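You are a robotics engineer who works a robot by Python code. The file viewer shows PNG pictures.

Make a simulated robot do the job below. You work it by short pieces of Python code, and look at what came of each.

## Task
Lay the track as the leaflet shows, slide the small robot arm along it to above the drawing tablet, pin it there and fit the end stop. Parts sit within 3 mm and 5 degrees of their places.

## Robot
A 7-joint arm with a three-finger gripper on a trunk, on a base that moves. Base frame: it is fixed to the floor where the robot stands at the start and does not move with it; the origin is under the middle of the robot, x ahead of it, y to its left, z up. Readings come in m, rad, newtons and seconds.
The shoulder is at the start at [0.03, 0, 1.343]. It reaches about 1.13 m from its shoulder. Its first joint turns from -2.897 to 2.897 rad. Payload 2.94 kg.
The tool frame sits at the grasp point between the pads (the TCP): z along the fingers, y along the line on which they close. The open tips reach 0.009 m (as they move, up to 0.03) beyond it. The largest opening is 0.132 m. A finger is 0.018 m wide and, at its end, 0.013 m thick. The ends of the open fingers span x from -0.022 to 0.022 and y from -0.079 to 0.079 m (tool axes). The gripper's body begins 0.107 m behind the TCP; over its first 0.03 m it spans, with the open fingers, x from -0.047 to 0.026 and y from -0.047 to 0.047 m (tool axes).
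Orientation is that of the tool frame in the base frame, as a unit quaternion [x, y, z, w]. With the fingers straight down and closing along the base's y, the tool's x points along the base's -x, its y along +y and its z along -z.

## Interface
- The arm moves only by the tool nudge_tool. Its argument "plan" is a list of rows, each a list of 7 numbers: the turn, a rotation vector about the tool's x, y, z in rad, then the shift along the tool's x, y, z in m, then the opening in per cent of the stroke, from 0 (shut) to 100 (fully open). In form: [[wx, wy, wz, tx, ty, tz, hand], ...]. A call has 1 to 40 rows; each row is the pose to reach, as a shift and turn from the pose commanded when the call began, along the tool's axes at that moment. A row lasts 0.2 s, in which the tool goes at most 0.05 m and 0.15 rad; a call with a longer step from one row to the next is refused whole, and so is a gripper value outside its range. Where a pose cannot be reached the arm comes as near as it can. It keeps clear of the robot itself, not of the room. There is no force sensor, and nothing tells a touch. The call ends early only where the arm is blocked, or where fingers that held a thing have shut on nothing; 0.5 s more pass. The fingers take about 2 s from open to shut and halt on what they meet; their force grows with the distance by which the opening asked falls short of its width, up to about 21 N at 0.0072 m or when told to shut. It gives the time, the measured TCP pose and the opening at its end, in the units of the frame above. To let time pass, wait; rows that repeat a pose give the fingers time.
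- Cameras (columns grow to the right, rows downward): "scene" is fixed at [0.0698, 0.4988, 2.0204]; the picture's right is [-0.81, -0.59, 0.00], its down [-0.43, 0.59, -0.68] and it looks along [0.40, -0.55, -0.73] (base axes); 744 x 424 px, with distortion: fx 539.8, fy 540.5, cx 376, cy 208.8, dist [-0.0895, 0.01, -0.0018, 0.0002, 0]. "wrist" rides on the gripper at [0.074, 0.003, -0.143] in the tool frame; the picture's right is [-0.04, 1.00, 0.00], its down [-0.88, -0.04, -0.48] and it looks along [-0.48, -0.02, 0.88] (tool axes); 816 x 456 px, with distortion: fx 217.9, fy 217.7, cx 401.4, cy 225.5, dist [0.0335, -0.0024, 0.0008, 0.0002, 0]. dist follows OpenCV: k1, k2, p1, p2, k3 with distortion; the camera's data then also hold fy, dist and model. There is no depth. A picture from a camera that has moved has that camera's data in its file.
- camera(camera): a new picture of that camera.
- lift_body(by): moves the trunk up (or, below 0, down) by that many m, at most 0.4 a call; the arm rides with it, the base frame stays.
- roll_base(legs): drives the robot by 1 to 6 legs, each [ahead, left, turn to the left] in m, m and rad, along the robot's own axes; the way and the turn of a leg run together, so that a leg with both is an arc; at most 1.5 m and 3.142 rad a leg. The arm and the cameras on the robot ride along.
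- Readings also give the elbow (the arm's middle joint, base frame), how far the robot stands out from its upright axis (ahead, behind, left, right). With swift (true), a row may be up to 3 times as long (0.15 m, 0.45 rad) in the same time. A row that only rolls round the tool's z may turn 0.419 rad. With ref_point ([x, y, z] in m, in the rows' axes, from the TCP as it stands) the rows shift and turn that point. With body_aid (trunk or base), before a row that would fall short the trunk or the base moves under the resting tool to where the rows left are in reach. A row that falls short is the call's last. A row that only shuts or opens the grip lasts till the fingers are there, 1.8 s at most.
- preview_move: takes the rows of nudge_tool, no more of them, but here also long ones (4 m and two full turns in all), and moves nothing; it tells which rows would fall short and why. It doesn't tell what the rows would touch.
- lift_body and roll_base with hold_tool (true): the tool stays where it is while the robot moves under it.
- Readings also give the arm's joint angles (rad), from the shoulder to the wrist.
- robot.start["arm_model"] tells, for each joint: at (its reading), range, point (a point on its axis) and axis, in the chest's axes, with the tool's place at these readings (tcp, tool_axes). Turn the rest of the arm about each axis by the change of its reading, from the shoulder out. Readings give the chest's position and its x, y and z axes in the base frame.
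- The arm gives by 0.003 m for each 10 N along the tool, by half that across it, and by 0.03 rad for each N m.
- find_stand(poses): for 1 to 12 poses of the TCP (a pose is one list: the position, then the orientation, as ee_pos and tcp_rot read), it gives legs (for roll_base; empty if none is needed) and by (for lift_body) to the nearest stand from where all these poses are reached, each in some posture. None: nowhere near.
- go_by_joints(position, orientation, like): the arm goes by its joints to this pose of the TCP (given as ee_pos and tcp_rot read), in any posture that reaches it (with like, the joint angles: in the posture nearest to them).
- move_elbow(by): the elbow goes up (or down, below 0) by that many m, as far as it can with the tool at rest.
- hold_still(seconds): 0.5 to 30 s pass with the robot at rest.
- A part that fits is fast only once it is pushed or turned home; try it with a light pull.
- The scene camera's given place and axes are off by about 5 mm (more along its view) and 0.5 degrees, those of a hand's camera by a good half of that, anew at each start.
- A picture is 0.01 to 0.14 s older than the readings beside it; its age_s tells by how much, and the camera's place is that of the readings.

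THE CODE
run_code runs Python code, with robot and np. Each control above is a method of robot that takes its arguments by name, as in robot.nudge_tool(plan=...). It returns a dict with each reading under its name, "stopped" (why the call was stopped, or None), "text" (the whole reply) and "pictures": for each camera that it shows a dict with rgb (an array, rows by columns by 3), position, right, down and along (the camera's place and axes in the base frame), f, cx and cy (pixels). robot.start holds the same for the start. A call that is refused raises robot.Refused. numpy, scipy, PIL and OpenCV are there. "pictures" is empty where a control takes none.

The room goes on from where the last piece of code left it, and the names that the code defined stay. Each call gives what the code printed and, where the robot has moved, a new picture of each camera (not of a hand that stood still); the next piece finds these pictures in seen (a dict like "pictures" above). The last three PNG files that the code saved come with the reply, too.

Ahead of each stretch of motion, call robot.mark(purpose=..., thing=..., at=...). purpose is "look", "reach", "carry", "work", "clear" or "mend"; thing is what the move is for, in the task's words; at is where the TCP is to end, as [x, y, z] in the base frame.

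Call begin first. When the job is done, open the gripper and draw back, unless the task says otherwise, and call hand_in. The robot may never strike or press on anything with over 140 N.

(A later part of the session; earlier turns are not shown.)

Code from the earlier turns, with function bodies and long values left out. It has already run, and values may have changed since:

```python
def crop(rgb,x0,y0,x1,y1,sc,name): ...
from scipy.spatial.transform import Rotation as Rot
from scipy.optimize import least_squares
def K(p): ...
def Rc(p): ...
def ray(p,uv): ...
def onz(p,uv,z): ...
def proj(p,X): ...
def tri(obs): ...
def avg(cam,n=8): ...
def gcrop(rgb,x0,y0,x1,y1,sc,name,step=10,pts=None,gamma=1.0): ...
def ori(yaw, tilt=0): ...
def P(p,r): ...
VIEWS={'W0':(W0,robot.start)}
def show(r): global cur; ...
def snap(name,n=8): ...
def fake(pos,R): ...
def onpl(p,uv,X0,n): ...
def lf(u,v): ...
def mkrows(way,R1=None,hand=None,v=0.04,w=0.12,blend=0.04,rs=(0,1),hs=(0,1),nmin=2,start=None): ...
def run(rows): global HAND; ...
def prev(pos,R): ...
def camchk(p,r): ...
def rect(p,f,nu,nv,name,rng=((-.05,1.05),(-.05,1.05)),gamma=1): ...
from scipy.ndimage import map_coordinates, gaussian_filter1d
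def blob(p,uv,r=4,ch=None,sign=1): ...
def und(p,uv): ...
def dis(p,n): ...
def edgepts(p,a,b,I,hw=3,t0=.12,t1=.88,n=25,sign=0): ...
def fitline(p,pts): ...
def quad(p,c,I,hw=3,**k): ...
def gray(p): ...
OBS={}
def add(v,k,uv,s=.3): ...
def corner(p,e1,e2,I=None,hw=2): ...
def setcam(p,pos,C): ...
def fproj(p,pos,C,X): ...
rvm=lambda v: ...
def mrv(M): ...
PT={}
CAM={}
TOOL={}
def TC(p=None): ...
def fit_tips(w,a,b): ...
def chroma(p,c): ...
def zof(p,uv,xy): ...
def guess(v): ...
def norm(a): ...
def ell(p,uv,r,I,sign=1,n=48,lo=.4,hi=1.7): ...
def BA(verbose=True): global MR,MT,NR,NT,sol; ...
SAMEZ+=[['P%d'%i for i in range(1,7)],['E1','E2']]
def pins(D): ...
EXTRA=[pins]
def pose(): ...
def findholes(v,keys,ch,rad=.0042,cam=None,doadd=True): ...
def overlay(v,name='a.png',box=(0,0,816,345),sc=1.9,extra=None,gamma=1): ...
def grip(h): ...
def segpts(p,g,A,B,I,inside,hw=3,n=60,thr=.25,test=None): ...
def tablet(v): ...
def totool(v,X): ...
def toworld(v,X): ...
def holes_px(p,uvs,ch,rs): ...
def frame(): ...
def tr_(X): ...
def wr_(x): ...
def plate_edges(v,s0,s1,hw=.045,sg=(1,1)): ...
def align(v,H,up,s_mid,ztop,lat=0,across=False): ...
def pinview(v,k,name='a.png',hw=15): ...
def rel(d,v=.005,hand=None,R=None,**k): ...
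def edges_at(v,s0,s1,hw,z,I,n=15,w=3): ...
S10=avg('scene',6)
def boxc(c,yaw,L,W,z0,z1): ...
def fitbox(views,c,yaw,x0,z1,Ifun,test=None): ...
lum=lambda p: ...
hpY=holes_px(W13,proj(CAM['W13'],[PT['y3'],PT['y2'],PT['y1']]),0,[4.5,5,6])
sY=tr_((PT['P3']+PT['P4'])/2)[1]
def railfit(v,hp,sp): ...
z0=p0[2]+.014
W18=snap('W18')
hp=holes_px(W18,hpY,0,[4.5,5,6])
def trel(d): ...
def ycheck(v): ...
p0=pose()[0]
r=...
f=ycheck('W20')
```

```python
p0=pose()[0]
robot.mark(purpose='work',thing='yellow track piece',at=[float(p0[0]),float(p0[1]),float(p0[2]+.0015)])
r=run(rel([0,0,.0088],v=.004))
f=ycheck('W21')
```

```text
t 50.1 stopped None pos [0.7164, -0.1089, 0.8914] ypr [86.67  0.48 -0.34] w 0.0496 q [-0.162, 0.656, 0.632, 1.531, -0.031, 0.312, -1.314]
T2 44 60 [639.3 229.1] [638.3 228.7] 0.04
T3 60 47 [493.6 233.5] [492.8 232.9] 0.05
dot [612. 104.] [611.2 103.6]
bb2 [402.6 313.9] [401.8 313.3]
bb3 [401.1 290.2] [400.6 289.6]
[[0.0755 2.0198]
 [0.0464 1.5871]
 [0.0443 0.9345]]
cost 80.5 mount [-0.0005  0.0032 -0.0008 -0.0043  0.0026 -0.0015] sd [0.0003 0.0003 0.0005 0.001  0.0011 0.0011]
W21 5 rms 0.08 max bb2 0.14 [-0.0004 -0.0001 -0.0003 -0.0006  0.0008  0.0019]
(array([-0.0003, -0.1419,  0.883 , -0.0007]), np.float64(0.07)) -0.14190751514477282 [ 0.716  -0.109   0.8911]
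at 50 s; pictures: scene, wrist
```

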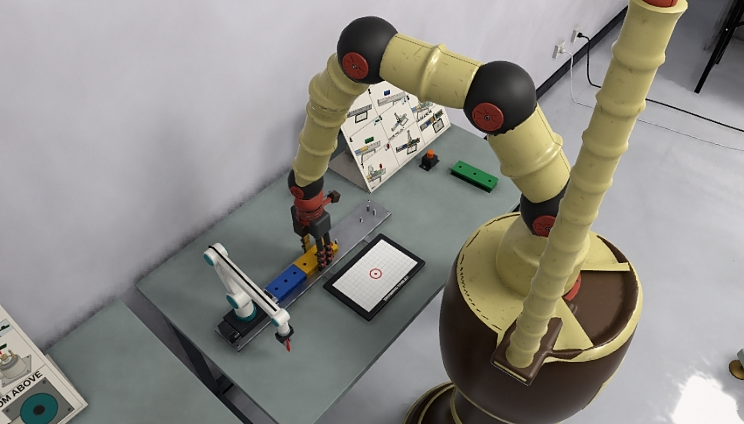

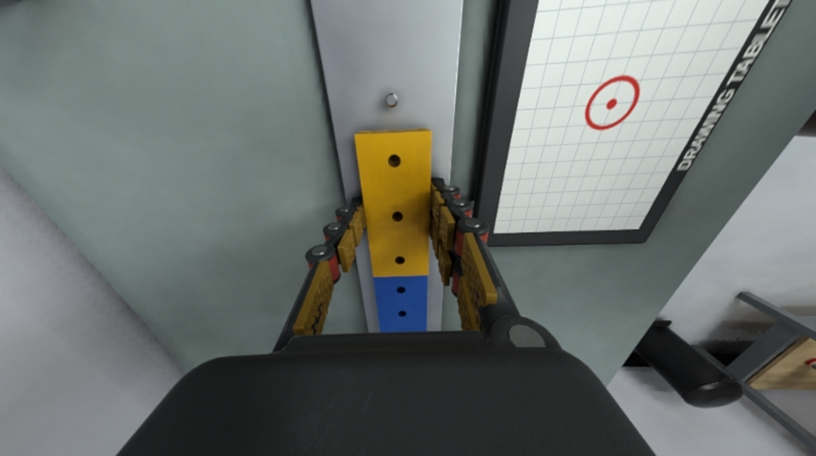

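```python
p0=pose()[0]
robot.mark(purpose='work',thing='yellow track piece',at=[float(p0[0]),float(p0[1]),0.889])
r=run(rel([0,0,-.0033],v=.003))
robot.mark(purpose='clear',thing='yellow track piece',at=[float(p0[0]),float(p0[1]),0.93])
r=run(grip(52))
f=ycheck('W22')
for k,u in zip(('yy1','yy2','yy3'),holes_px(VIEWS['W22'][0],hpY,0,[4.5,5,6])): add('W22',k,u); PT[k]=onz(CAM['W22'],u,.8812)
SAMEZ.append(['yy1','yy2','yy3']); EXTRA.append(lambda D:(np.linalg.norm(D['yy1']-D['yy3'])-.084)/.0001)
Sn=avg('scene',4); dg=[(blob(Sn,OBS['S0',k][0],3)-OBS['S0',k][0]).round(2) for k in ('g1','g3')]; print(dg)
if f[2]<.8818 and np.abs(dg).max()<.5:
    p0=pose()[0]; d=PT['g3']-PT['g1']; yawG=np.degrees(np.arctan2(d[1],d[0])); c=PT['g2']
    robot.mark(purpose='reach',thing='green track piece',at=[float(c[0]),float(c[1]),0.882])
    r=run(mkrows([(p0[0],p0[1],0.965),(c[0],c[1],0.965),(c[0],c[1],0.912)],ori(yawG),blend=.035,rs=(.12,.88),v=.045))
    W23=snap('W23'); findholes('W23',['g1','g2','g3'],1); S23=avg('scene',8)
    gcrop(S23['rgb'],250,225,350,320,11,'a.png',5,gamma=.8)
    gcrop(W23['rgb'],380,260,480,340,11,'b.png',5,gamma=.7)
```

```text
t 50.7 stopped None pos [0.7171, -0.1089, 0.8899] ypr [86.51  0.4  -0.26] w 0.0496 q [-0.162, 0.66, 0.632, 1.527, -0.028, 0.314, -1.318]
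t 51.7 stopped None pos [0.7154, -0.1089, 0.8884] ypr [86.51  0.23 -0.41] w 0.0685 q [-0.159, 0.661, 0.634, 1.527, -0.014, 0.307, -1.333]
T2 44 55 [642.1 231.6] [641.3 230.7] 0.04
T3 55 43 [494.4 235.7] [493.9 234.8] 0.14
dot [616. 105.] [615.2 104.1]
bb2 [402.2 316.4] [401.7 315.5]
bb3 [400.7 292.9] [400.4 291.9]
[[-0.3086  2.9463]
 [-0.3784  2.6078]
 [-0.4146  1.972 ]]
cost 82.5 mount [-0.0005  0.0032 -0.0008 -0.0044  0.0026 -0.0016] sd [0.0003 0.0003 0.0005 0.001  0.001  0.0011]
W22 5 rms 0.07 max bb3 0.09 [ 0.0004 -0.0005 -0.0002 -0.0007 -0.0002 -0.0007]
(array([-0.0002, -0.1419,  0.8809,  0.0001]), np.float64(0.05)) -0.14190751514477282 [ 0.7158 -0.1094  0.8882]
[array([-0.,  0.]), array([ 0.05, -0.  ])]
t 56.9 stopped None pos [0.5357, -0.6401, 0.9125] ypr [-0.    0.11 -0.46] w 0.0685 q [0.901, 0.651, 0.614, 1.477, -0.014, 0.389, -0.883]
g1 [392.9 138. ] [392.5 139.5]
g2 [396.5 199.6] [396.1 200.8]
g3 [399.2 247. ] [398.8 248.2]
at 57 s; pictures: scene, wrist, a.png, b.png
```

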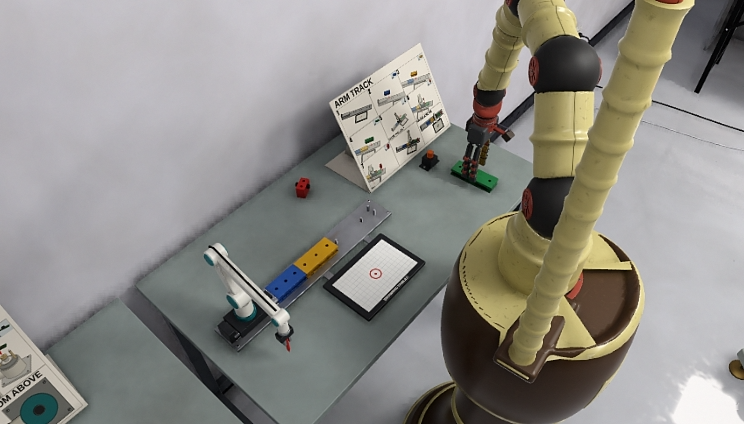

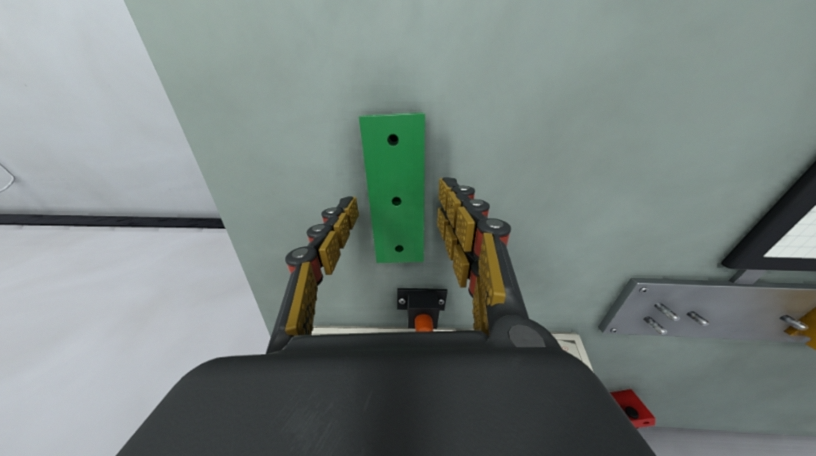

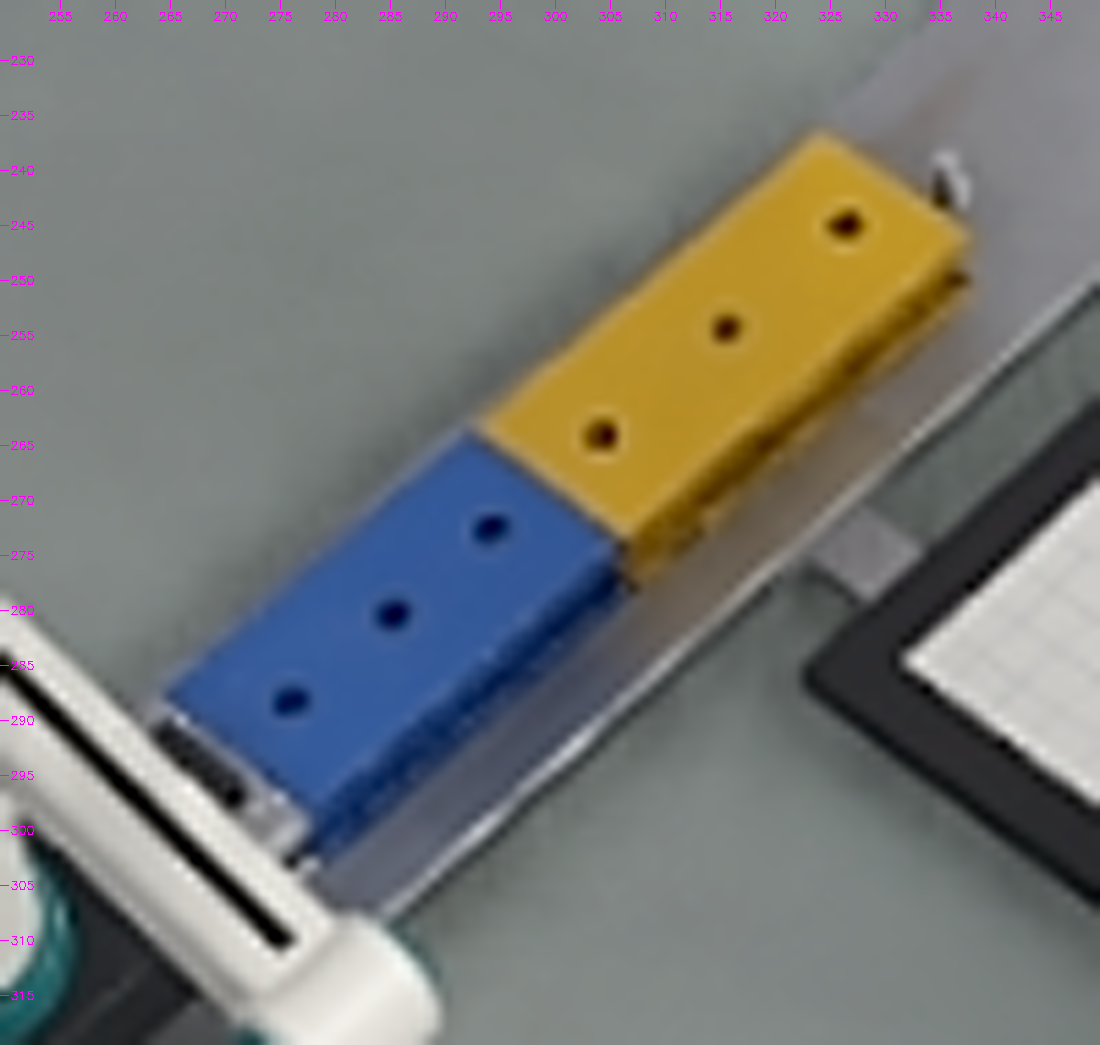

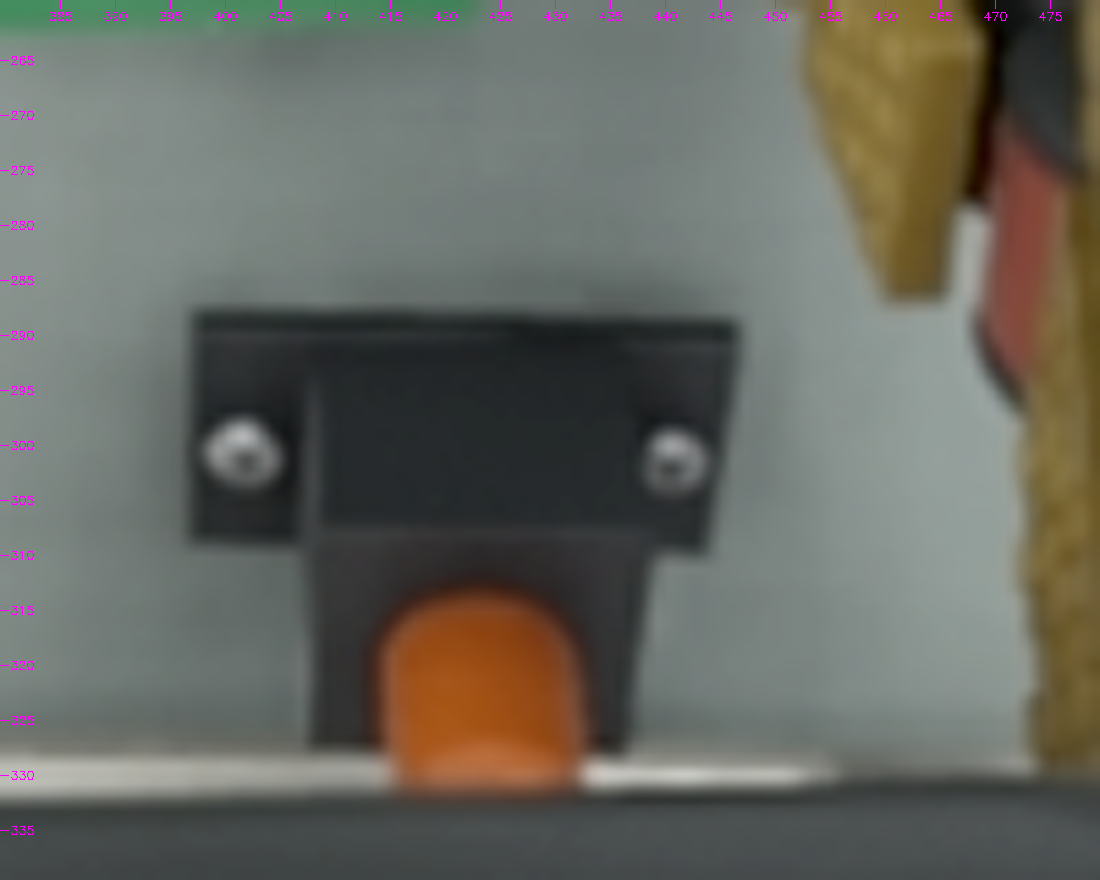

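```python
for k in ('bb1','bb2','bb3','yy1','yy2','yy3'):
    u=proj(CAM['S0'],PT[k]); b=blob(S23,u,3); add('S0',k,b); print(k,(b-u).round(2))
g=guess('W23')
for k,r_,ch in [('s1',2,None),('s2',2.2,None)]:
    u=proj(g,PT[k]); b=blob(W23,u+[0,1],r_,ch); print(k,u,b)
    if np.linalg.norm(u-b)<3: add('W23',k,b,.6)
tablet('W23'); BA(False)
d=PT['g3']-PT['g1']; yawG=np.degrees(np.arctan2(d[1],d[0])); c=PT['g2']
rows=mkrows([(c[0],c[1],c[2]+.012)],ori(yawG),v=.012); rows.append(rows[-1][:6]+[28.])
r=run(rows)
W24=snap('W24'); g=guess('W24')
for k,u0 in [('h1',(401.6,300.8)),('h2',(440.8,301.3))]:
    b0=blob(W23,u0,3.8,None,-1); add('W23',k,b0,.5); PT[k]=onz(CAM['W23'],b0,.853); u=proj(g,PT[k]); b=blob(W24,u,4,None,-1); add('W24',k,b,.5); print(k,u,b)
    for v in ('W1','W2'):
        u=proj(CAM[v],PT[k]); b=blob(VIEWS[v][0],u,2.5 if v=='W1' else 3,None,-1); print(v,u,b)
        if np.linalg.norm(u-b)<1.5: add(v,k,b,.6)
BA(False)
RG=[4.3,5,6.3]
hpG=holes_px(W24,proj(CAM['W24'],[PT['g3'],PT['g2'],PT['g1']]),1,RG); Xw=onz(CAM['W24'],hpG,PT['g2'][2]); print(np.linalg.norm(Xw[0]-Xw[2]))
o=CAM['W24']['position']; Xw=o+(Xw-o)*.104/np.linalg.norm(Xw[0]-Xw[2])
HG=totool('W24',Xw); UPG=TOOL['W24'][1].T@[0,0,1.]; print(hpG,HG,UPG)
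sG=tr_((PT['P5']+PT['P6'])/2)[1]
if abs(r['width']-.0495)<.001 and np.abs(HG[1,:2]).max()<.004:
    t,R=align('W24',HG,UPG,sG-.0006,.909); p0=pose()[0]; print(t)
    robot.mark(purpose='carry',thing='green track piece',at=[float(t[0]),float(t[1]),0.891])
    r=run(mkrows([(p0[0],p0[1],0.95),(t[0],t[1],0.952),t],R,blend=[.035,.025],rs=(.12,.88),v=.04))
    W25=snap('W25'); tablet('W25'); hp=holes_px(W25,hpG,1,RG); print(hp-hpG)
    findholes('W25',['yy2'],0)
    BA(False); print('holes',tr_(toworld('W25',HG)),tr_([PT['P5'],PT['P6']]),plate_edges('W25',-.40,-.34))
    overlay('W25',box=(300,0,740,345),sc=3)
```

```text
bb1 [-0.05  0.01]
bb2 [0.14 0.09]
bb3 [0.05 0.07]
yy1 [0.04 0.17]
yy2 [0.08 0.14]
yy3 [0.01 0.17]
s1 [614.5407 329.5041] [614.3577 331.192 ]
s2 [644.5037 289.0358] [644.2926 290.7698]
T0 12 24 [762.4 254.5] [762.  256.4] 0.24
cost 84.9 mount [-0.0005  0.0033 -0.0009 -0.0042  0.0023 -0.002 ] sd [0.0003 0.0003 0.0005 0.001  0.001  0.001 ]
W23 6 rms 0.12 max s1 0.2 [ 0.0003  0.0001 -0.0003 -0.      0.0001 -0.    ]
t 58.9 stopped None pos [0.5387, -0.643, 0.8844] ypr [-0.   -0.11  0.11] w 0.0493 q [0.904, 0.716, 0.618, 1.429, 0.009, 0.375, -0.906]
h1 [403.5013 316.4486] [403.3013 317.634 ]
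W1 [420.2398 281.7106] [419.7554 281.6567]
W2 [308.2957 103.2084] [307.877  103.6847]
h2 [447.7061 316.9214] [446.7033 317.3377]
W1 [438.6032 281.9907] [443.244  281.7724]
W2 [328.7793 133.5068] [328.2622 134.5298]
cost 87.3 mount [-0.0005  0.0033 -0.0009 -0.0042  0.0022 -0.0022] sd [0.0003 0.0003 0.0005 0.001  0.001  0.001 ]
W24 2 rms 0.35 max h1 0.38 [-0.     -0.0001 -0.0006  0.0001  0.0003 -0.0002]
0.10404407964060648
[[399.7421 263.9258]
 [396.8248 211.7761]
 [392.8766 141.5717]] [[-0.0512 -0.0001  0.0128]
 [ 0.0008 -0.0001  0.0127]
 [ 0.0528 -0.      0.0126]] [-0.0017  0.0019 -1.    ]
[ 0.7084 -0.2379  0.9217]
t 64.5 stopped None pos [0.7093, -0.2379, 0.9249] ypr [86.6  -0.65  0.02] w 0.0493 q [0.086, 0.572, 0.634, 1.593, 0.026, 0.339, -1.618]
T0 22 60 [492.1 145.6] [492.6 144. ] 0.17
T1 60 59 [641.1 136.6] [641.4 135.6] 0.08
T2 59 33 [565.5 300.3] [565.1 299.5] 0.07
T3 33 22 [468.5 302.3] [468.2 300.7] 1.31
dot [535.2 237.2] [535.2 236.1]
[[ 0.144  -0.0424]
 [ 0.2161 -0.0846]
 [ 0.598  -0.0922]]
yy2 [403. 300.] [403.  298.9]
cost 93.2 mount [-0.0005  0.0033 -0.0009 -0.0043  0.0022 -0.0024] sd [0.0003 0.0003 0.0005 0.001  0.001  0.001 ]
W25 6 rms 0.25 max T3 0.4 [-0.0007  0.0004 -0.0006 -0.001   0.0019  0.0011]
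holes [[ 0.0002 -0.2199  0.912 ]
 [ 0.0002 -0.2719  0.9116]
 [ 0.0002 -0.3239  0.9112]] [[-0.     -0.2198  0.872 ]
 [ 0.     -0.3239  0.872 ]] [ 0.0448 -0.0444  0.0002]
{'T0': [492.5, 144.3], 'T1': [641.4, 135.6], 'T2': [565.2, 299.3], 'T3': [468.4, 301.1], 'b1': [259.1, 288.9], 'b2': [250.5, 268.1], 'b3': [240.7, 244.8], 'dot': [535.2, 236.2], 'r1': [110.7, 156.5], 'r2': [143.1, 182.7], 'B1': [263.1, 221.1], 'B2': [252.9, 190.7], 'B3': [240.6, 155.2], 'E1': [373.8, 67.9], 'E2': [408.0, 66.2], 'P1': [406.3, 360.3], 'P2': [404.9, 333.5], 'P3': [404.0, 316.0], 'P4': [401.4, 266.3], 'P5': [400.1, 239.9], 'P6': [394.6, 134.3], 's1': [337.3, 19.0], 'tab': [407.4, 387.6], 'bb1': [406.5, 366.8], 'bb2': [405.7, 354.0], 'bb3': [404.8, 339.8], 's2': [440.6, 13.3], 'yy1': [404.3, 322.1], 'yy2': [403.0, 298.8], 'yy3': [401.6, 271.6]}
at 64 s; pictures: scene, wrist, a.png
```

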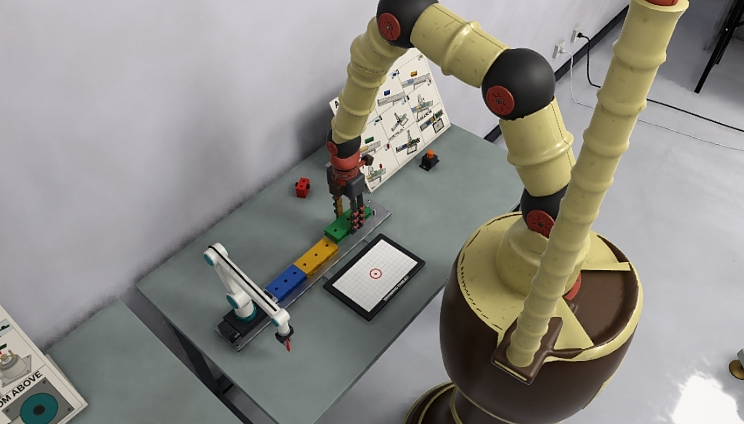

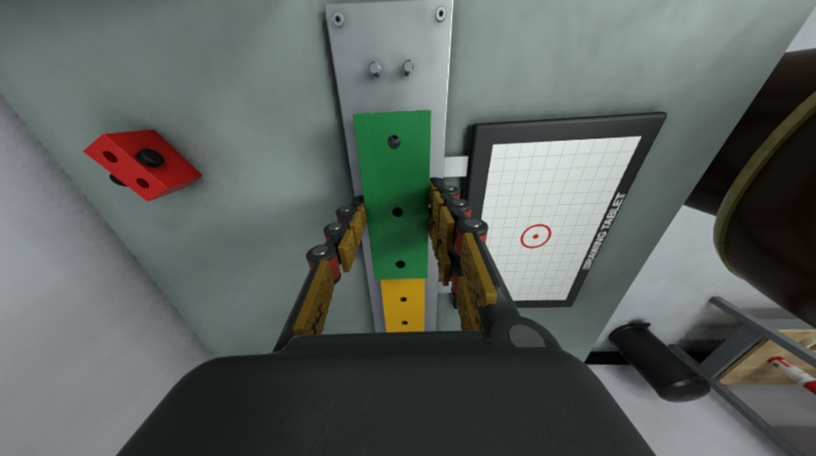

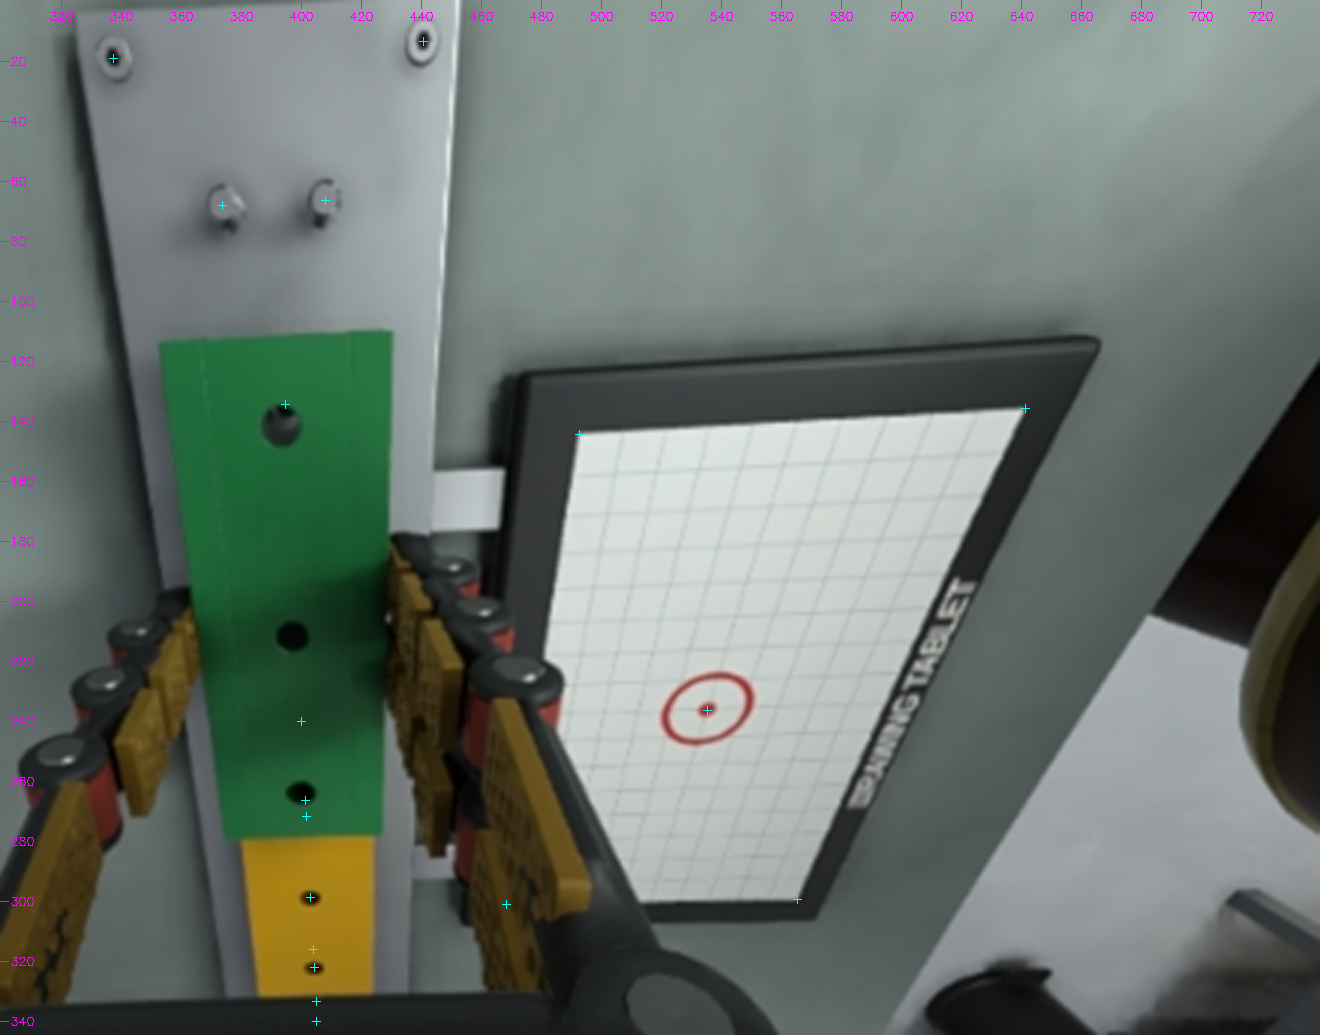

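```python
def fixed(v,items):
    g=guess(v); p=VIEWS[v][0]
    for k,rad,ch in items:
        u=proj(g,PT[k]); r_=np.max([np.linalg.norm(proj(g,PT[k]+[rad*np.cos(a),rad*np.sin(a),0])-u) for a in np.arange(0,3.14,.4)])
        if not(r_+3<u[0]<813-r_ and r_+2<u[1]<330): continue
        b=blob(p,u,r_,ch); ok=np.linalg.norm(u-b)<4; print(k,(b-u).round(1),ok,end='; ')
        if ok: add(v,k,b,.35)
    print()
FIX=[('s1',.0028,None),('s2',.0028,None),('r1',.0055,0),('r2',.0055,0)]
fixed('W25',FIX); BA(False); print('holes',tr_(toworld('W25',HG)))
t,R=align('W24',HG,UPG,sG-.0004,.890); p0=pose()[0]; print(tr_(t)-tr_(p0))
robot.mark(purpose='work',thing='green track piece',at=[float(t[0]),float(t[1]),0.891])
r=run(mkrows([t],R,v=.006,rs=(0,.4)))
def gcheck(v):
    W=snap(v); tablet(v); hp=holes_px(W,hpG,1,RG); fixed(v,FIX); findholes(v,['yy2'],0); print(hp-hpG)
    BA(False); f=railfit(v,hp,.052); print(f,sG,tr_(TOOL[v][0])); return f[0]
if r['ee_pos'][2]<t[2]+.003:
    r=run(rel([0,0,-.0185]))
print('commanded',t[2]-.0185)
f=gcheck('W26')
```

```text
s1 [ 0.6 -2.2] True; s2 [ 0.7 -2. ] True; r1 [-0.1 -2.1] True; r2 [-0.1 -1.9] True; 
cost 93.6 mount [-0.0005  0.0033 -0.0009 -0.0043  0.0023 -0.0024] sd [0.0003 0.0003 0.0005 0.0009 0.001  0.001 ]
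W25 10 rms 0.18 max T3 0.4 [-0.0007  0.0005 -0.0008 -0.0013  0.0019  0.0007]
holes [[ 0.0001 -0.2198  0.9118]
 [ 0.0001 -0.2718  0.9114]
 [ 0.0001 -0.3238  0.911 ]]
[-0.0001 -0.0003 -0.0214]
t 66.2 stopped None pos [0.7079, -0.2367, 0.9021] ypr [86.44  0.41  0.23] w 0.0493 q [0.079, 0.616, 0.646, 1.567, -0.019, 0.312, -1.566]
t 67.7 stopped None pos [0.7088, -0.2361, 0.8945] ypr [86.51  0.16 -0.  ] w 0.0493 q [0.079, 0.641, 0.646, 1.546, -0.012, 0.309, -1.573]
commanded 0.8842117967089358
T0 30 60 [506.5 150.8] [506.  150.4] 0.12
T1 60 59 [680.1 140.7] [680.1 140.3] 0.08
T2 59 32 [583.8 321.1] [583.4 320.8] 0.08
T3 32 30 [475.9 322.6] [475.5 322.2] 0.97
dot [552.4 253. ] [552.  252.6]
r1 [-1.4 -0.5] True; r2 [-1.2 -0.3] True; 
yy2 [403.4 322.5] [402.9 322.3]
[[ 0.1291 -0.0017]
 [ 0.1978 -0.1666]
 [ 0.3933 -0.2064]]
cost 96.8 mount [-0.0006  0.0033 -0.0009 -0.0044  0.0023 -0.0025] sd [0.0003 0.0003 0.0005 0.0009 0.001  0.001 ]
W26 8 rms 0.07 max yy2 0.13 [-0.0004 -0.0007 -0.0004 -0.002   0.0015 -0.0005]
(array([-0.0003, -0.2714,  0.881 ,  0.0009]), np.float64(0.03)) -0.2718154048998093 [-0.0002 -0.2706  0.8941]
at 68 s; pictures: scene, wrist
```

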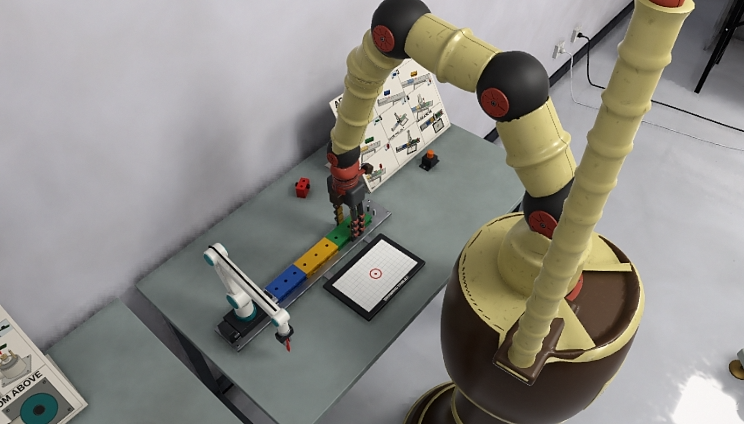

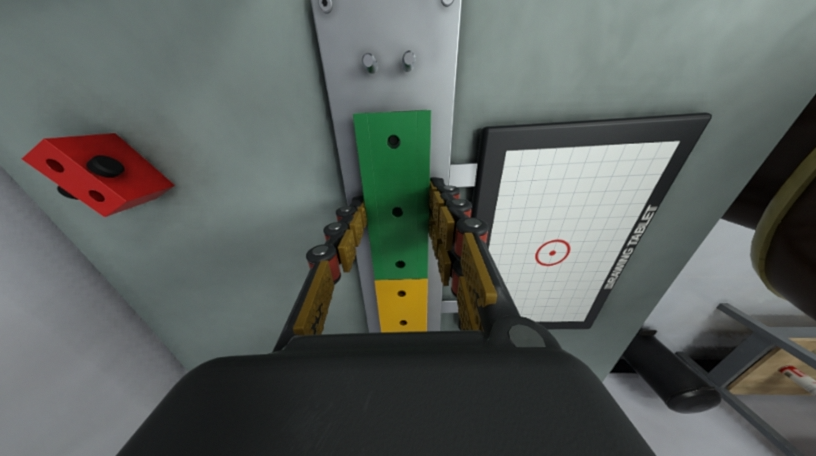

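```python
p0=pose()[0]
robot.mark(purpose='work',thing='green track piece',at=[float(a) for a in p0])
r=run(rel([0,0,-.0045],v=.003))
f=gcheck('W27')
robot.mark(purpose='work',thing='green track piece',at=[float(p0[0]),float(p0[1]),float(p0[2]+.002)])
r=run(rel([0,0,.0172],v=.006))
f=gcheck('W28')
```

```text
t 68.4 stopped None pos [0.7088, -0.2361, 0.8945] ypr [86.51  0.25  0.07] w 0.0493 q [0.08, 0.646, 0.642, 1.539, -0.01, 0.316, -1.576]
T0 30 60 [506.4 150.8] [506.  150.4] 0.12
T1 60 59 [679.9 140.8] [680.1 140.3] 0.08
T2 59 32 [583.7 321. ] [583.4 320.8] 0.08
T3 32 30 [475.8 322.6] [475.5 322.3] 0.97
dot [552.3 253. ] [552.1 252.7]
r1 [-0.9 -0.5] True; r2 [-0.8 -0.4] True; 
yy2 [403.4 322.5] [402.9 322.4]
[[ 0.2299  0.0247]
 [ 0.1911 -0.1241]
 [ 0.4048 -0.2105]]
cost 98.8 mount [-0.0006  0.0033 -0.0009 -0.0044  0.0023 -0.0026] sd [0.0003 0.0003 0.0005 0.0009 0.0009 0.001 ]
W27 8 rms 0.08 max yy2 0.15 [-0.0003 -0.0007 -0.0004 -0.001   0.0006 -0.0005]
(array([-0.0003, -0.2714,  0.8811,  0.0002]), np.float64(0.07)) -0.2718154048998093 [-0.0001 -0.2706  0.8941]
t 70.1 stopped None pos [0.7094, -0.238, 0.8978] ypr [86.51  0.33  0.15] w 0.0493 q [0.08, 0.625, 0.648, 1.559, -0.014, 0.309, -1.573]
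T0 28 60 [504.2 151. ] [504.2 150.7] 0.12
T1 60 60 [674.6 141.2] [674.7 140.8] 0.08
T2 60 34 [581.1 319.3] [581.2 319. ] 0.08
T3 34 28 [474.6 321. ] [474.7 320.9] 0.84
dot [549.9 251.9] [550.  251.5]
r1 [ 2. -0.] True; r2 [ 2.  -0.2] True; 
yy2 [402.8 320.9] [403.1 320.6]
[[ 0.1512  0.1358]
 [ 0.2265 -0.0987]
 [ 0.4344 -0.1252]]
cost 102.0 mount [-0.0006  0.0033 -0.0009 -0.0044  0.0023 -0.0027] sd [0.0003 0.0003 0.0005 0.0009 0.0009 0.001 ]
W28 8 rms 0.15 max T3 0.3 [-0.0008  0.0004 -0.0008 -0.001  -0.0006 -0.0003]
(array([-0.0002, -0.2722,  0.884 ,  0.0012]), np.float64(0.02)) -0.2718154048998093 [ 0.     -0.2715  0.897 ]
at 70 s; pictures: scene, wrist
```

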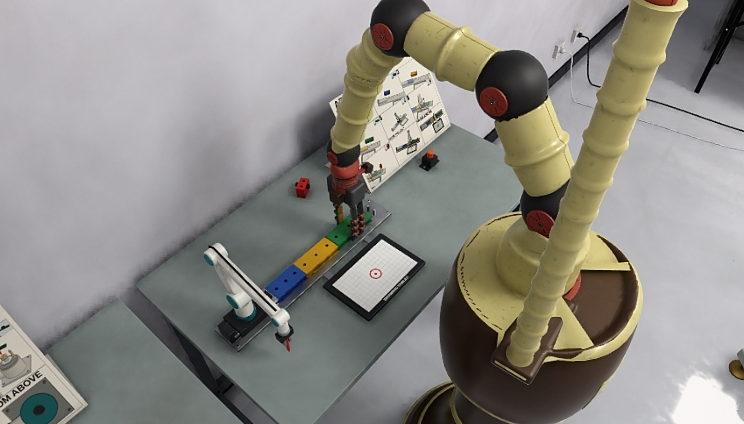

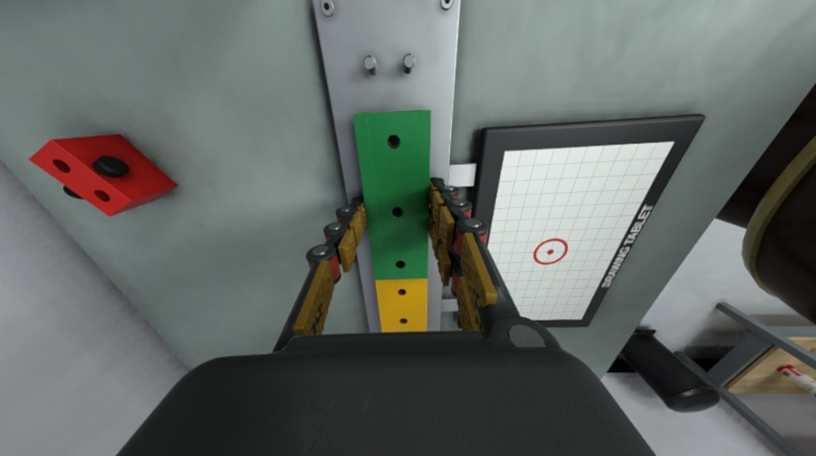

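```python
p0=pose()[0]
robot.mark(purpose='work',thing='green track piece',at=[float(p0[0]),float(p0[1]),0.894])
r=run(rel([0,0,-.0045],v=.003))
robot.mark(purpose='clear',thing='green track piece',at=[float(p0[0]),float(p0[1]),0.93])
r=run(grip(52))
f=gcheck('W29')
for k,u in zip(('gg1','gg2','gg3'),holes_px(VIEWS['W29'][0],hpG,1,RG)): add('W29',k,u); PT[k]=onz(CAM['W29'],u,.881)
SAMEZ.append(['gg1','gg2','gg3']); EXTRA.append(lambda D:(np.linalg.norm(D['gg1']-D['gg3'])-.104)/.0001)
zt=PT['tab'][2]; print('tab',tr_(PT['tab']))
print('carriage front top',tr_(onz(CAM['W10'],[(367,305),(436,303),(385.7,278.5),(414.8,278)],zt)))
X=onz(CAM['W10'],(367,305),zt); print('skirt',zof(CAM['W10'],(369.7,286),X))
print('scene',tr_(onz(CAM['S0'],[(222.5,317),(240,331.5),(264,311.5)],zt)))
o,F=frame()
print('shoulder +face',tr_(onpl(CAM['S0'],(231.7,301.7),o,F[:,0])),'-face',tr_(onpl(CAM['W0'],(636,364),o,F[:,0])),tr_(onpl(CAM['W1'],(759.5,327),o,F[:,0])))
print('ring front',tr_(onz(CAM['W7'],(404,296),zt)))
print('elbow',tr_(tri([(CAM['S0'],(208.5,245.5)),(CAM['W0'],(689,444))])[0]),'pen',tr_(tri([(CAM['S0'],(288.7,351)),(CAM['W0'],(642,298.5)),(CAM['W1'],(766,250))])[0]))
for uv in [(677,431),(708.5,355.5),(636,364)]: print(tr_(onpl(CAM['W0'],uv,wr_([0,.077,0]),F[:,1])))
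for uv in [(208.3,259.5),(274.5,322),(231.7,301.7)]: print(tr_(onpl(CAM['S0'],uv,wr_([0,.125,0]),F[:,1])))
S29=avg('scene',6); gcrop(S29['rgb'],305,110,395,250,8,'a.png',gamma=.7)
gcrop(S10['rgb'],235,180,325,310,8,'b.png',gamma=.7,pts=proj(CAM['S0'],toworld('W10',[[x,y,z] for x in (-.047,.026) for y in (-.047,.047) for z in (-.107,-.137)])))
```

```text
t 70.8 stopped None pos [0.7084, -0.2362, 0.8939] ypr [86.44  0.26  0.4 ] w 0.0493 q [0.08, 0.634, 0.648, 1.552, -0.014, 0.311, -1.574]
t 71.7 stopped None pos [0.7076, -0.2379, 0.8924] ypr [86.6  -0.08  0.08] w 0.0687 q [0.082, 0.634, 0.651, 1.553, 0.002, 0.3, -1.59]
T0 16 60 [507.2 151.5] [506.5 151.2] 0.21
T1 60 60 [683.8 141.6] [682.4 141.3] 0.08
T2 60 29 [584.2 322.7] [583.7 322.1] 0.08
T3 29 16 [475.6 324.1] [475.2 323.5] 2.05
dot [553.2 254.6] [552.6 254. ]
r1 [1.9 0.1] True; r2 [ 1.6 -0.1] True; 
yy2 [402.6 324.5] [402.5 323.9]
[[-0.7672  1.1494]
 [-0.9918  0.656 ]
 [-1.1419 -0.0871]]
cost 104.5 mount [-0.0006  0.0033 -0.0009 -0.0044  0.0022 -0.0027] sd [0.0003 0.0003 0.0005 0.0009 0.0009 0.0009]
W29 7 rms 0.1 max T0 0.18 [ 0.0004  0.0006 -0.0003 -0.0006  0.0014  0.0005]
(array([ 0.0001, -0.2722,  0.8811, -0.0008]), np.float64(0.05)) -0.2718154048998093 [-0.0006 -0.2712  0.8921]
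tab [-0.0001  0.0395  0.8899]
carriage front top [[ 0.0319  0.0564  0.8899]
 [-0.0322  0.0566  0.8899]
 [ 0.0123  0.0249  0.8899]
 [-0.0128  0.0254  0.8899]]
skirt (np.float64(0.8658519580756407), array([0.4032, 0.066 ]))
scene [[ 0.0321  0.1454  0.8899]
 [-0.0305  0.1435  0.8899]
 [-0.0327  0.0689  0.8899]]
shoulder +face [-0.      0.1237  0.9648] -face [0.     0.0816 0.9648] [0.     0.08   0.9652]
ring front [-0.0007  0.0755  0.8899]
elbow [0.0648 0.1014 1.097 ] pen [-0.1506  0.1004  0.8792]
[0.0412 0.077  1.0838]
[-0.1574  0.077   1.0346]
[-0.0043  0.077   0.9674]
[0.0362 0.125  1.0954]
[-0.166   0.125   1.0595]
[-0.0029  0.125   0.9693]
at 72 s; pictures: scene, wrist, a.png, b.png
```

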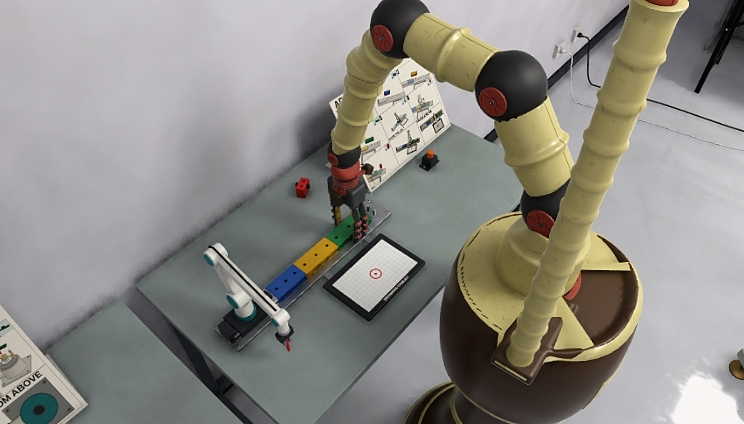

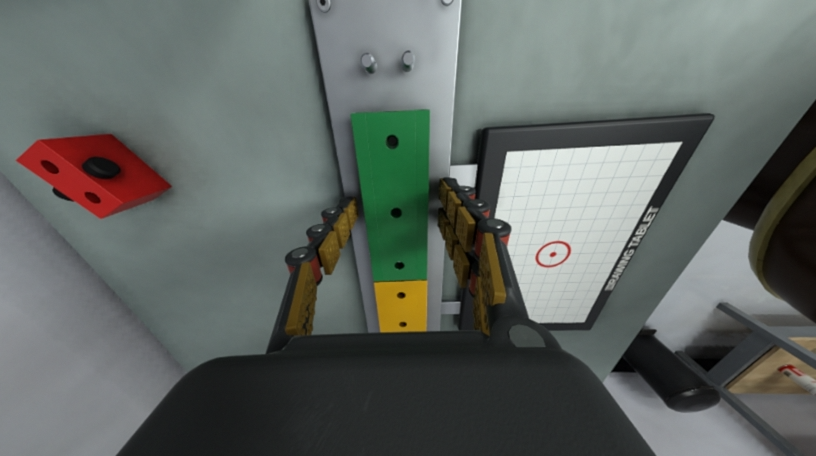

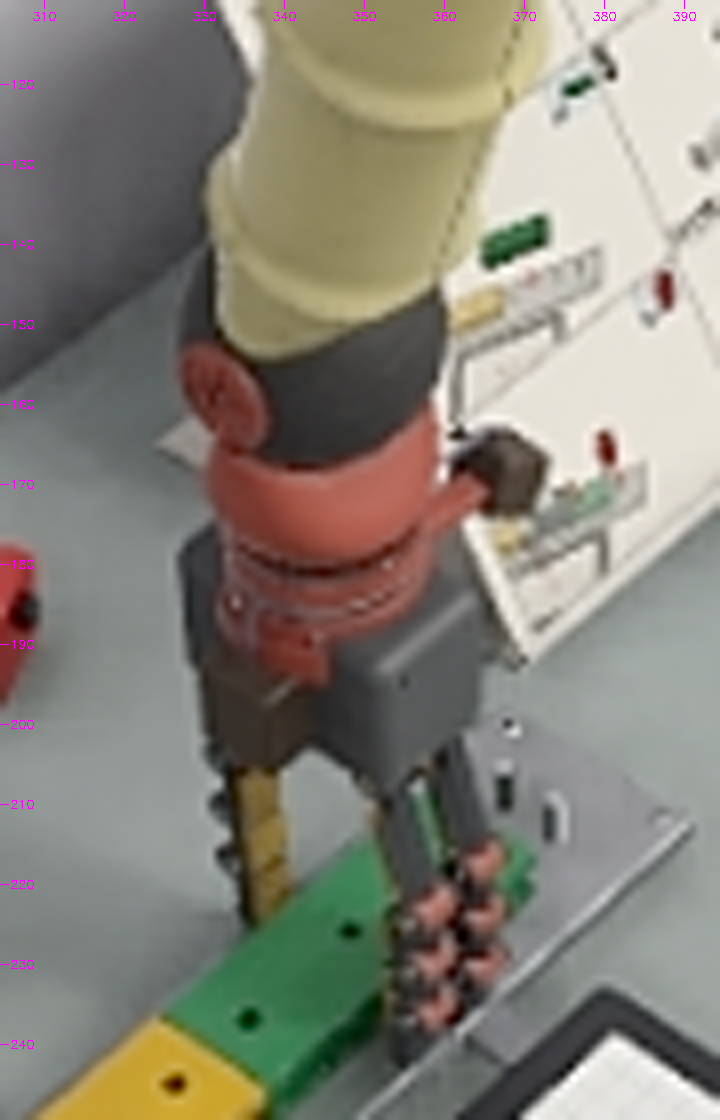

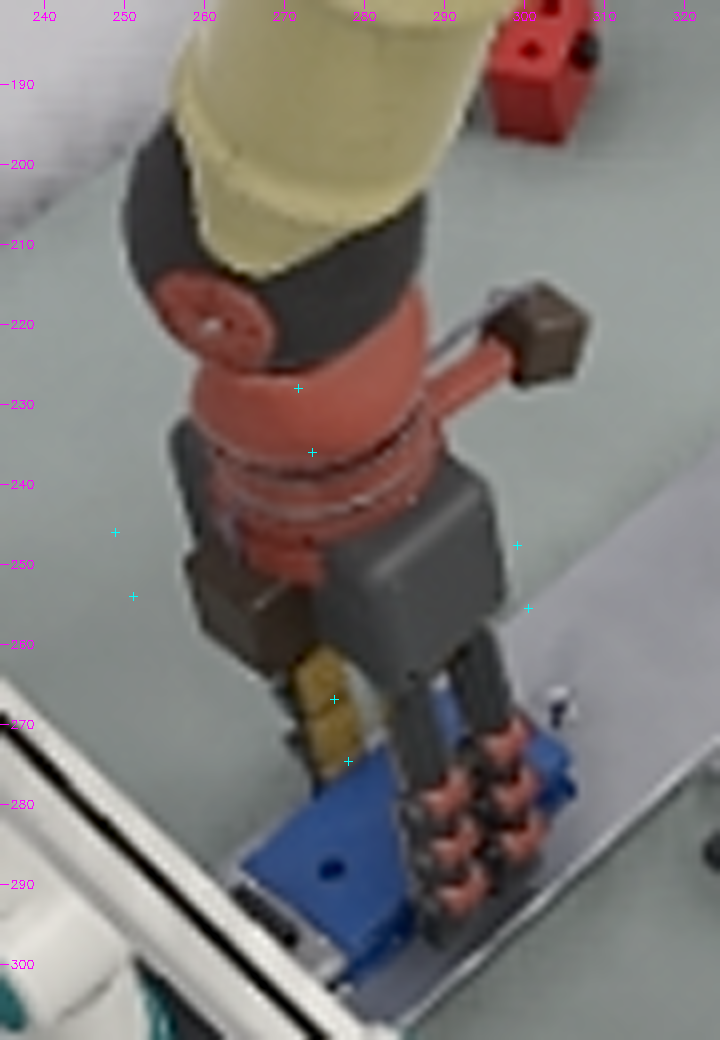

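```python
d=PT['P1']-PT['P6']; YAW=np.degrees(np.arctan2(d[1],d[0]))
RS=ori(YAW,-30); print(RS.apply([0,0,1]))
tg=wr_([0,.0735,.8995]); pre=tg-RS.apply([0,0,.042]); p0=pose()[0]
rows=mkrows([(p0[0],p0[1],.938),pre,tg],RS,hand=63,blend=[.025,.025],rs=(.12,.8),hs=(.05,.5),v=.035)
pv=robot.preview_move(plan=rows)['text']; print(len(rows),pv)
if pv.startswith('every row') and RS.apply([0,0,1])[1]>0:
    robot.mark(purpose='reach',thing='small robot arm',at=[float(a) for a in tg])
    r=run(rows)
    W30=snap('W30'); tablet('W30'); findholes('W30',['bb1','bb2','bb3'],2); fixed('W30',[('tab',.0052,None)])
    BA(False); print(tr_(TOOL['W30'][0]),(Rot.from_matrix(TOOL['W30'][1])*RS.inv()).as_rotvec())
    S30=avg('scene',4); gcrop(S30['rgb'],190,200,340,360,7,'a.png',gamma=.7); gcrop(W30['rgb'],300,100,500,340,5,'b.png',gamma=.6)
```

```text
[ 0.0303  0.4991 -0.866 ]
15 every row is in reach
t 75.1 stopped None pos [0.7311, 0.1068, 0.8973] ypr [ 86.59 -29.51  -0.11] w 0.0814 q [-0.302, 0.634, 0.869, 1.232, 1.204, 0.517, -2.309]
bb1 [389.6 112.5] [390.8 113.3]
bb2 [381.8  25.8] [383.7  26.6]
code12:9: RuntimeWarning: invalid value encountered in scalar divide
  u+=(w*xx).sum()/w.sum(); v+=(w*yy).sum()/w.sum()
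Traceback (most recent call last):
  File "code46", line 10, in <module>
    W30=snap('W30'); tablet('W30'); findholes('W30',['bb1','bb2','bb3'],2); fixed('W30',[('tab',.0052,None)])
                                    ~~~~~~~~~^^^^^^^^^^^^^^^^^^^^^^^^^^^^^
  File "code19", line 13, in findholes
    c,_=ell(p,blob(p,uv,r_*1.5,ch),r_,I); print(k,uv.round(1),c.round(1))
        ~~~^^^^^^^^^^^^^^^^^^^^^^^^^^^^^
  File "code17", line 16, in ell
    t=np.radians(e[2]); q=(pts-e[0])@np.array([[np.cos(t),-np.sin(t)],[np.sin(t),np.cos(t)]]); er=np.abs(np.hypot(q[:,0]/e[1][0]*2,q[:,1]/e[1][1]*2)-1); m=er<max(2.5*np.median(er),.03); e=cv2.fitEllipse(pts[m])
                                                                                                                                                                                            ~~~~~~~~~~~~~~^^^^^^^^
cv2.error: OpenCV(4.12.0) /io/opencv/modules/imgproc/src/shapedescr.cpp:361: error: (-201:Incorrect size of input array) There should be at least 5 points to fit the ellipse in function 'fitEllipseNoDirect'
at 75 s; pictures: scene, wrist
```

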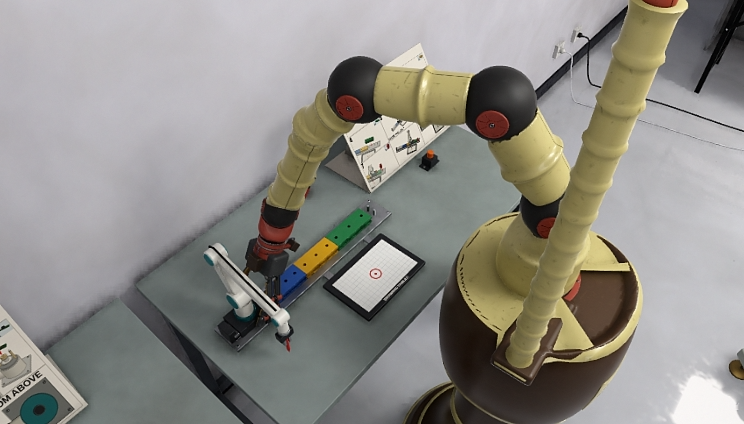

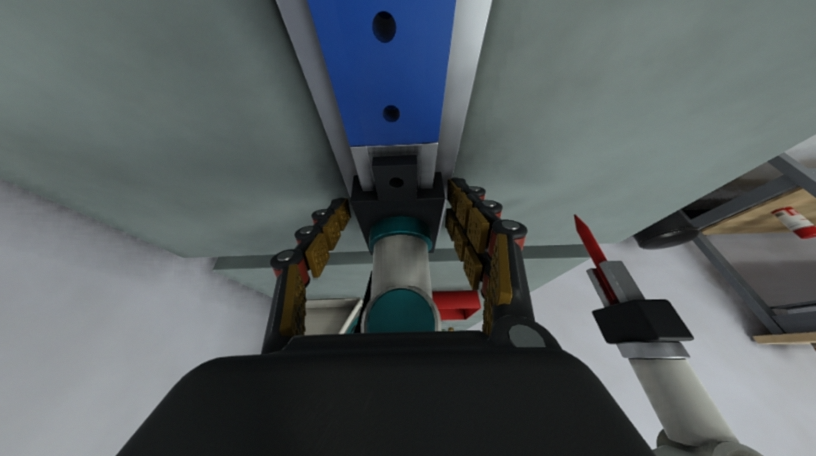

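```python
def circ(p,g,X,rad,I,sign=1,hw=3,n=40,it=3):
    """centre (pixel) of a level circle of known radius, from its edge"""
    X=np.array(X,float); rr=rad
    for j in range(it):
        a=np.linspace(0,2*np.pi,n,endpoint=False); C=np.c_[np.cos(a),np.sin(a),0*a]; U=proj(g,X+rr*C); T=np.roll(U,-1,0)-np.roll(U,1,0); N=np.c_[T[:,1],-T[:,0]]; N/=np.linalg.norm(N,axis=1,keepdims=True); N*=np.sign((N*(U-U.mean(0))).sum(1))[:,None]
        ss=np.arange(-hw,hw+.01,.1); E=[];G=[]
        for u,nr in zip(U,N):
            Y=u+ss[:,None]*nr; gr=sign*gaussian_filter1d(map_coordinates(I,[Y[:,1],Y[:,0]],order=1,mode='nearest'),5,order=1,mode='nearest'); k=gr.argmax(); w=np.clip(gr-.6*gr[k],0,None)*(np.abs(ss-ss[k])<1.5)+1e-12
            E.append(u+nr*(w*ss).sum()/w.sum()); G.append(gr[k])
        G=np.array(G); Q=onz(g,np.array(E)[G>.4*np.median(G)],X[2])[:,:2]
        s=least_squares(lambda x:(np.linalg.norm(Q-x[:2],axis=1)-x[2])*1e3,[X[0],X[1],rr],x_scale=.001,loss='cauchy',f_scale=.15); X[:2]=s.x[:2]; rr=s.x[2]; hw=max(2,hw-1)
    return proj(g,X),X,rr
def findholes(v,keys,ch,rad=.0041,doadd=True):
    g=guess(v); p=VIEWS[v][0]; I=gray(p) if ch is None else p['rgb'][...,ch].astype(float); out={}
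    for k in keys:
        uv=proj(g,PT[k]); c=(PT[k]-g['position'])@Rc(g)
        if c[2]<=0 or np.hypot(*c[:2])>2.3*c[2] or not(15<uv[0]<800 and 17<uv[1]<325): continue
        u,X,rr=circ(p,g,PT[k],rad,I,hw=4); ok=abs(rr-rad)<.0006 and np.linalg.norm(u-uv)<5; print(k,uv.round(1),u.round(1),round(rr*2000,1),ok); out[k]=u
        if ok and doadd: add(v,k,u)
    return out
findholes('W30',['bb1','bb2'],2); findholes('W30',['tab'],None)
add('W30','pen',(574.5,213.3),.8); add('S0','pen',(288.7,351),.8); add('W1','pen',(766,250),1); add('W0','pen',(642,298.5),1)
BA(False); print(tr_(TOOL['W30'][0]),(Rot.from_matrix(TOOL['W30'][1])*RS.inv()).as_rotvec(),tr_([PT['tab'],PT['pen'],PT['gg2'],PT['dot']]))
print('lowest tip corner',tr_(toworld('W30',[.022,.032,.029])))
gcrop(W30['rgb'],300,90,500,340,5,'b.png',gamma=.6)
```

```text
bb1 [389.6 112.5] [390.8 113.6] 8.4 True
bb2 [381.8  25.8] [383.8  27.3] 8.6 True
tab [394.7 181.6] [396.  182.2] 9.0 True
cost 109.1 mount [-0.0005  0.0033 -0.0012 -0.0047  0.0021 -0.0027] sd [0.0003 0.0003 0.0005 0.0009 0.0009 0.0009]
W30 4 rms 0.16 max pen 0.24 [-0.0005 -0.0013 -0.0003 -0.      0.0001  0.0006]
[0.0012 0.0724 0.897 ] [-0.0087 -0.0008 -0.0003] [[-0.0002  0.0396  0.8903]
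 [-0.1506  0.0998  0.8789]
 [ 0.0001 -0.2723  0.8815]
 [-0.1503 -0.21    0.8588]]
lowest tip corner [-0.0308  0.0675  0.8609]
at 75 s; pictures: b.png
```

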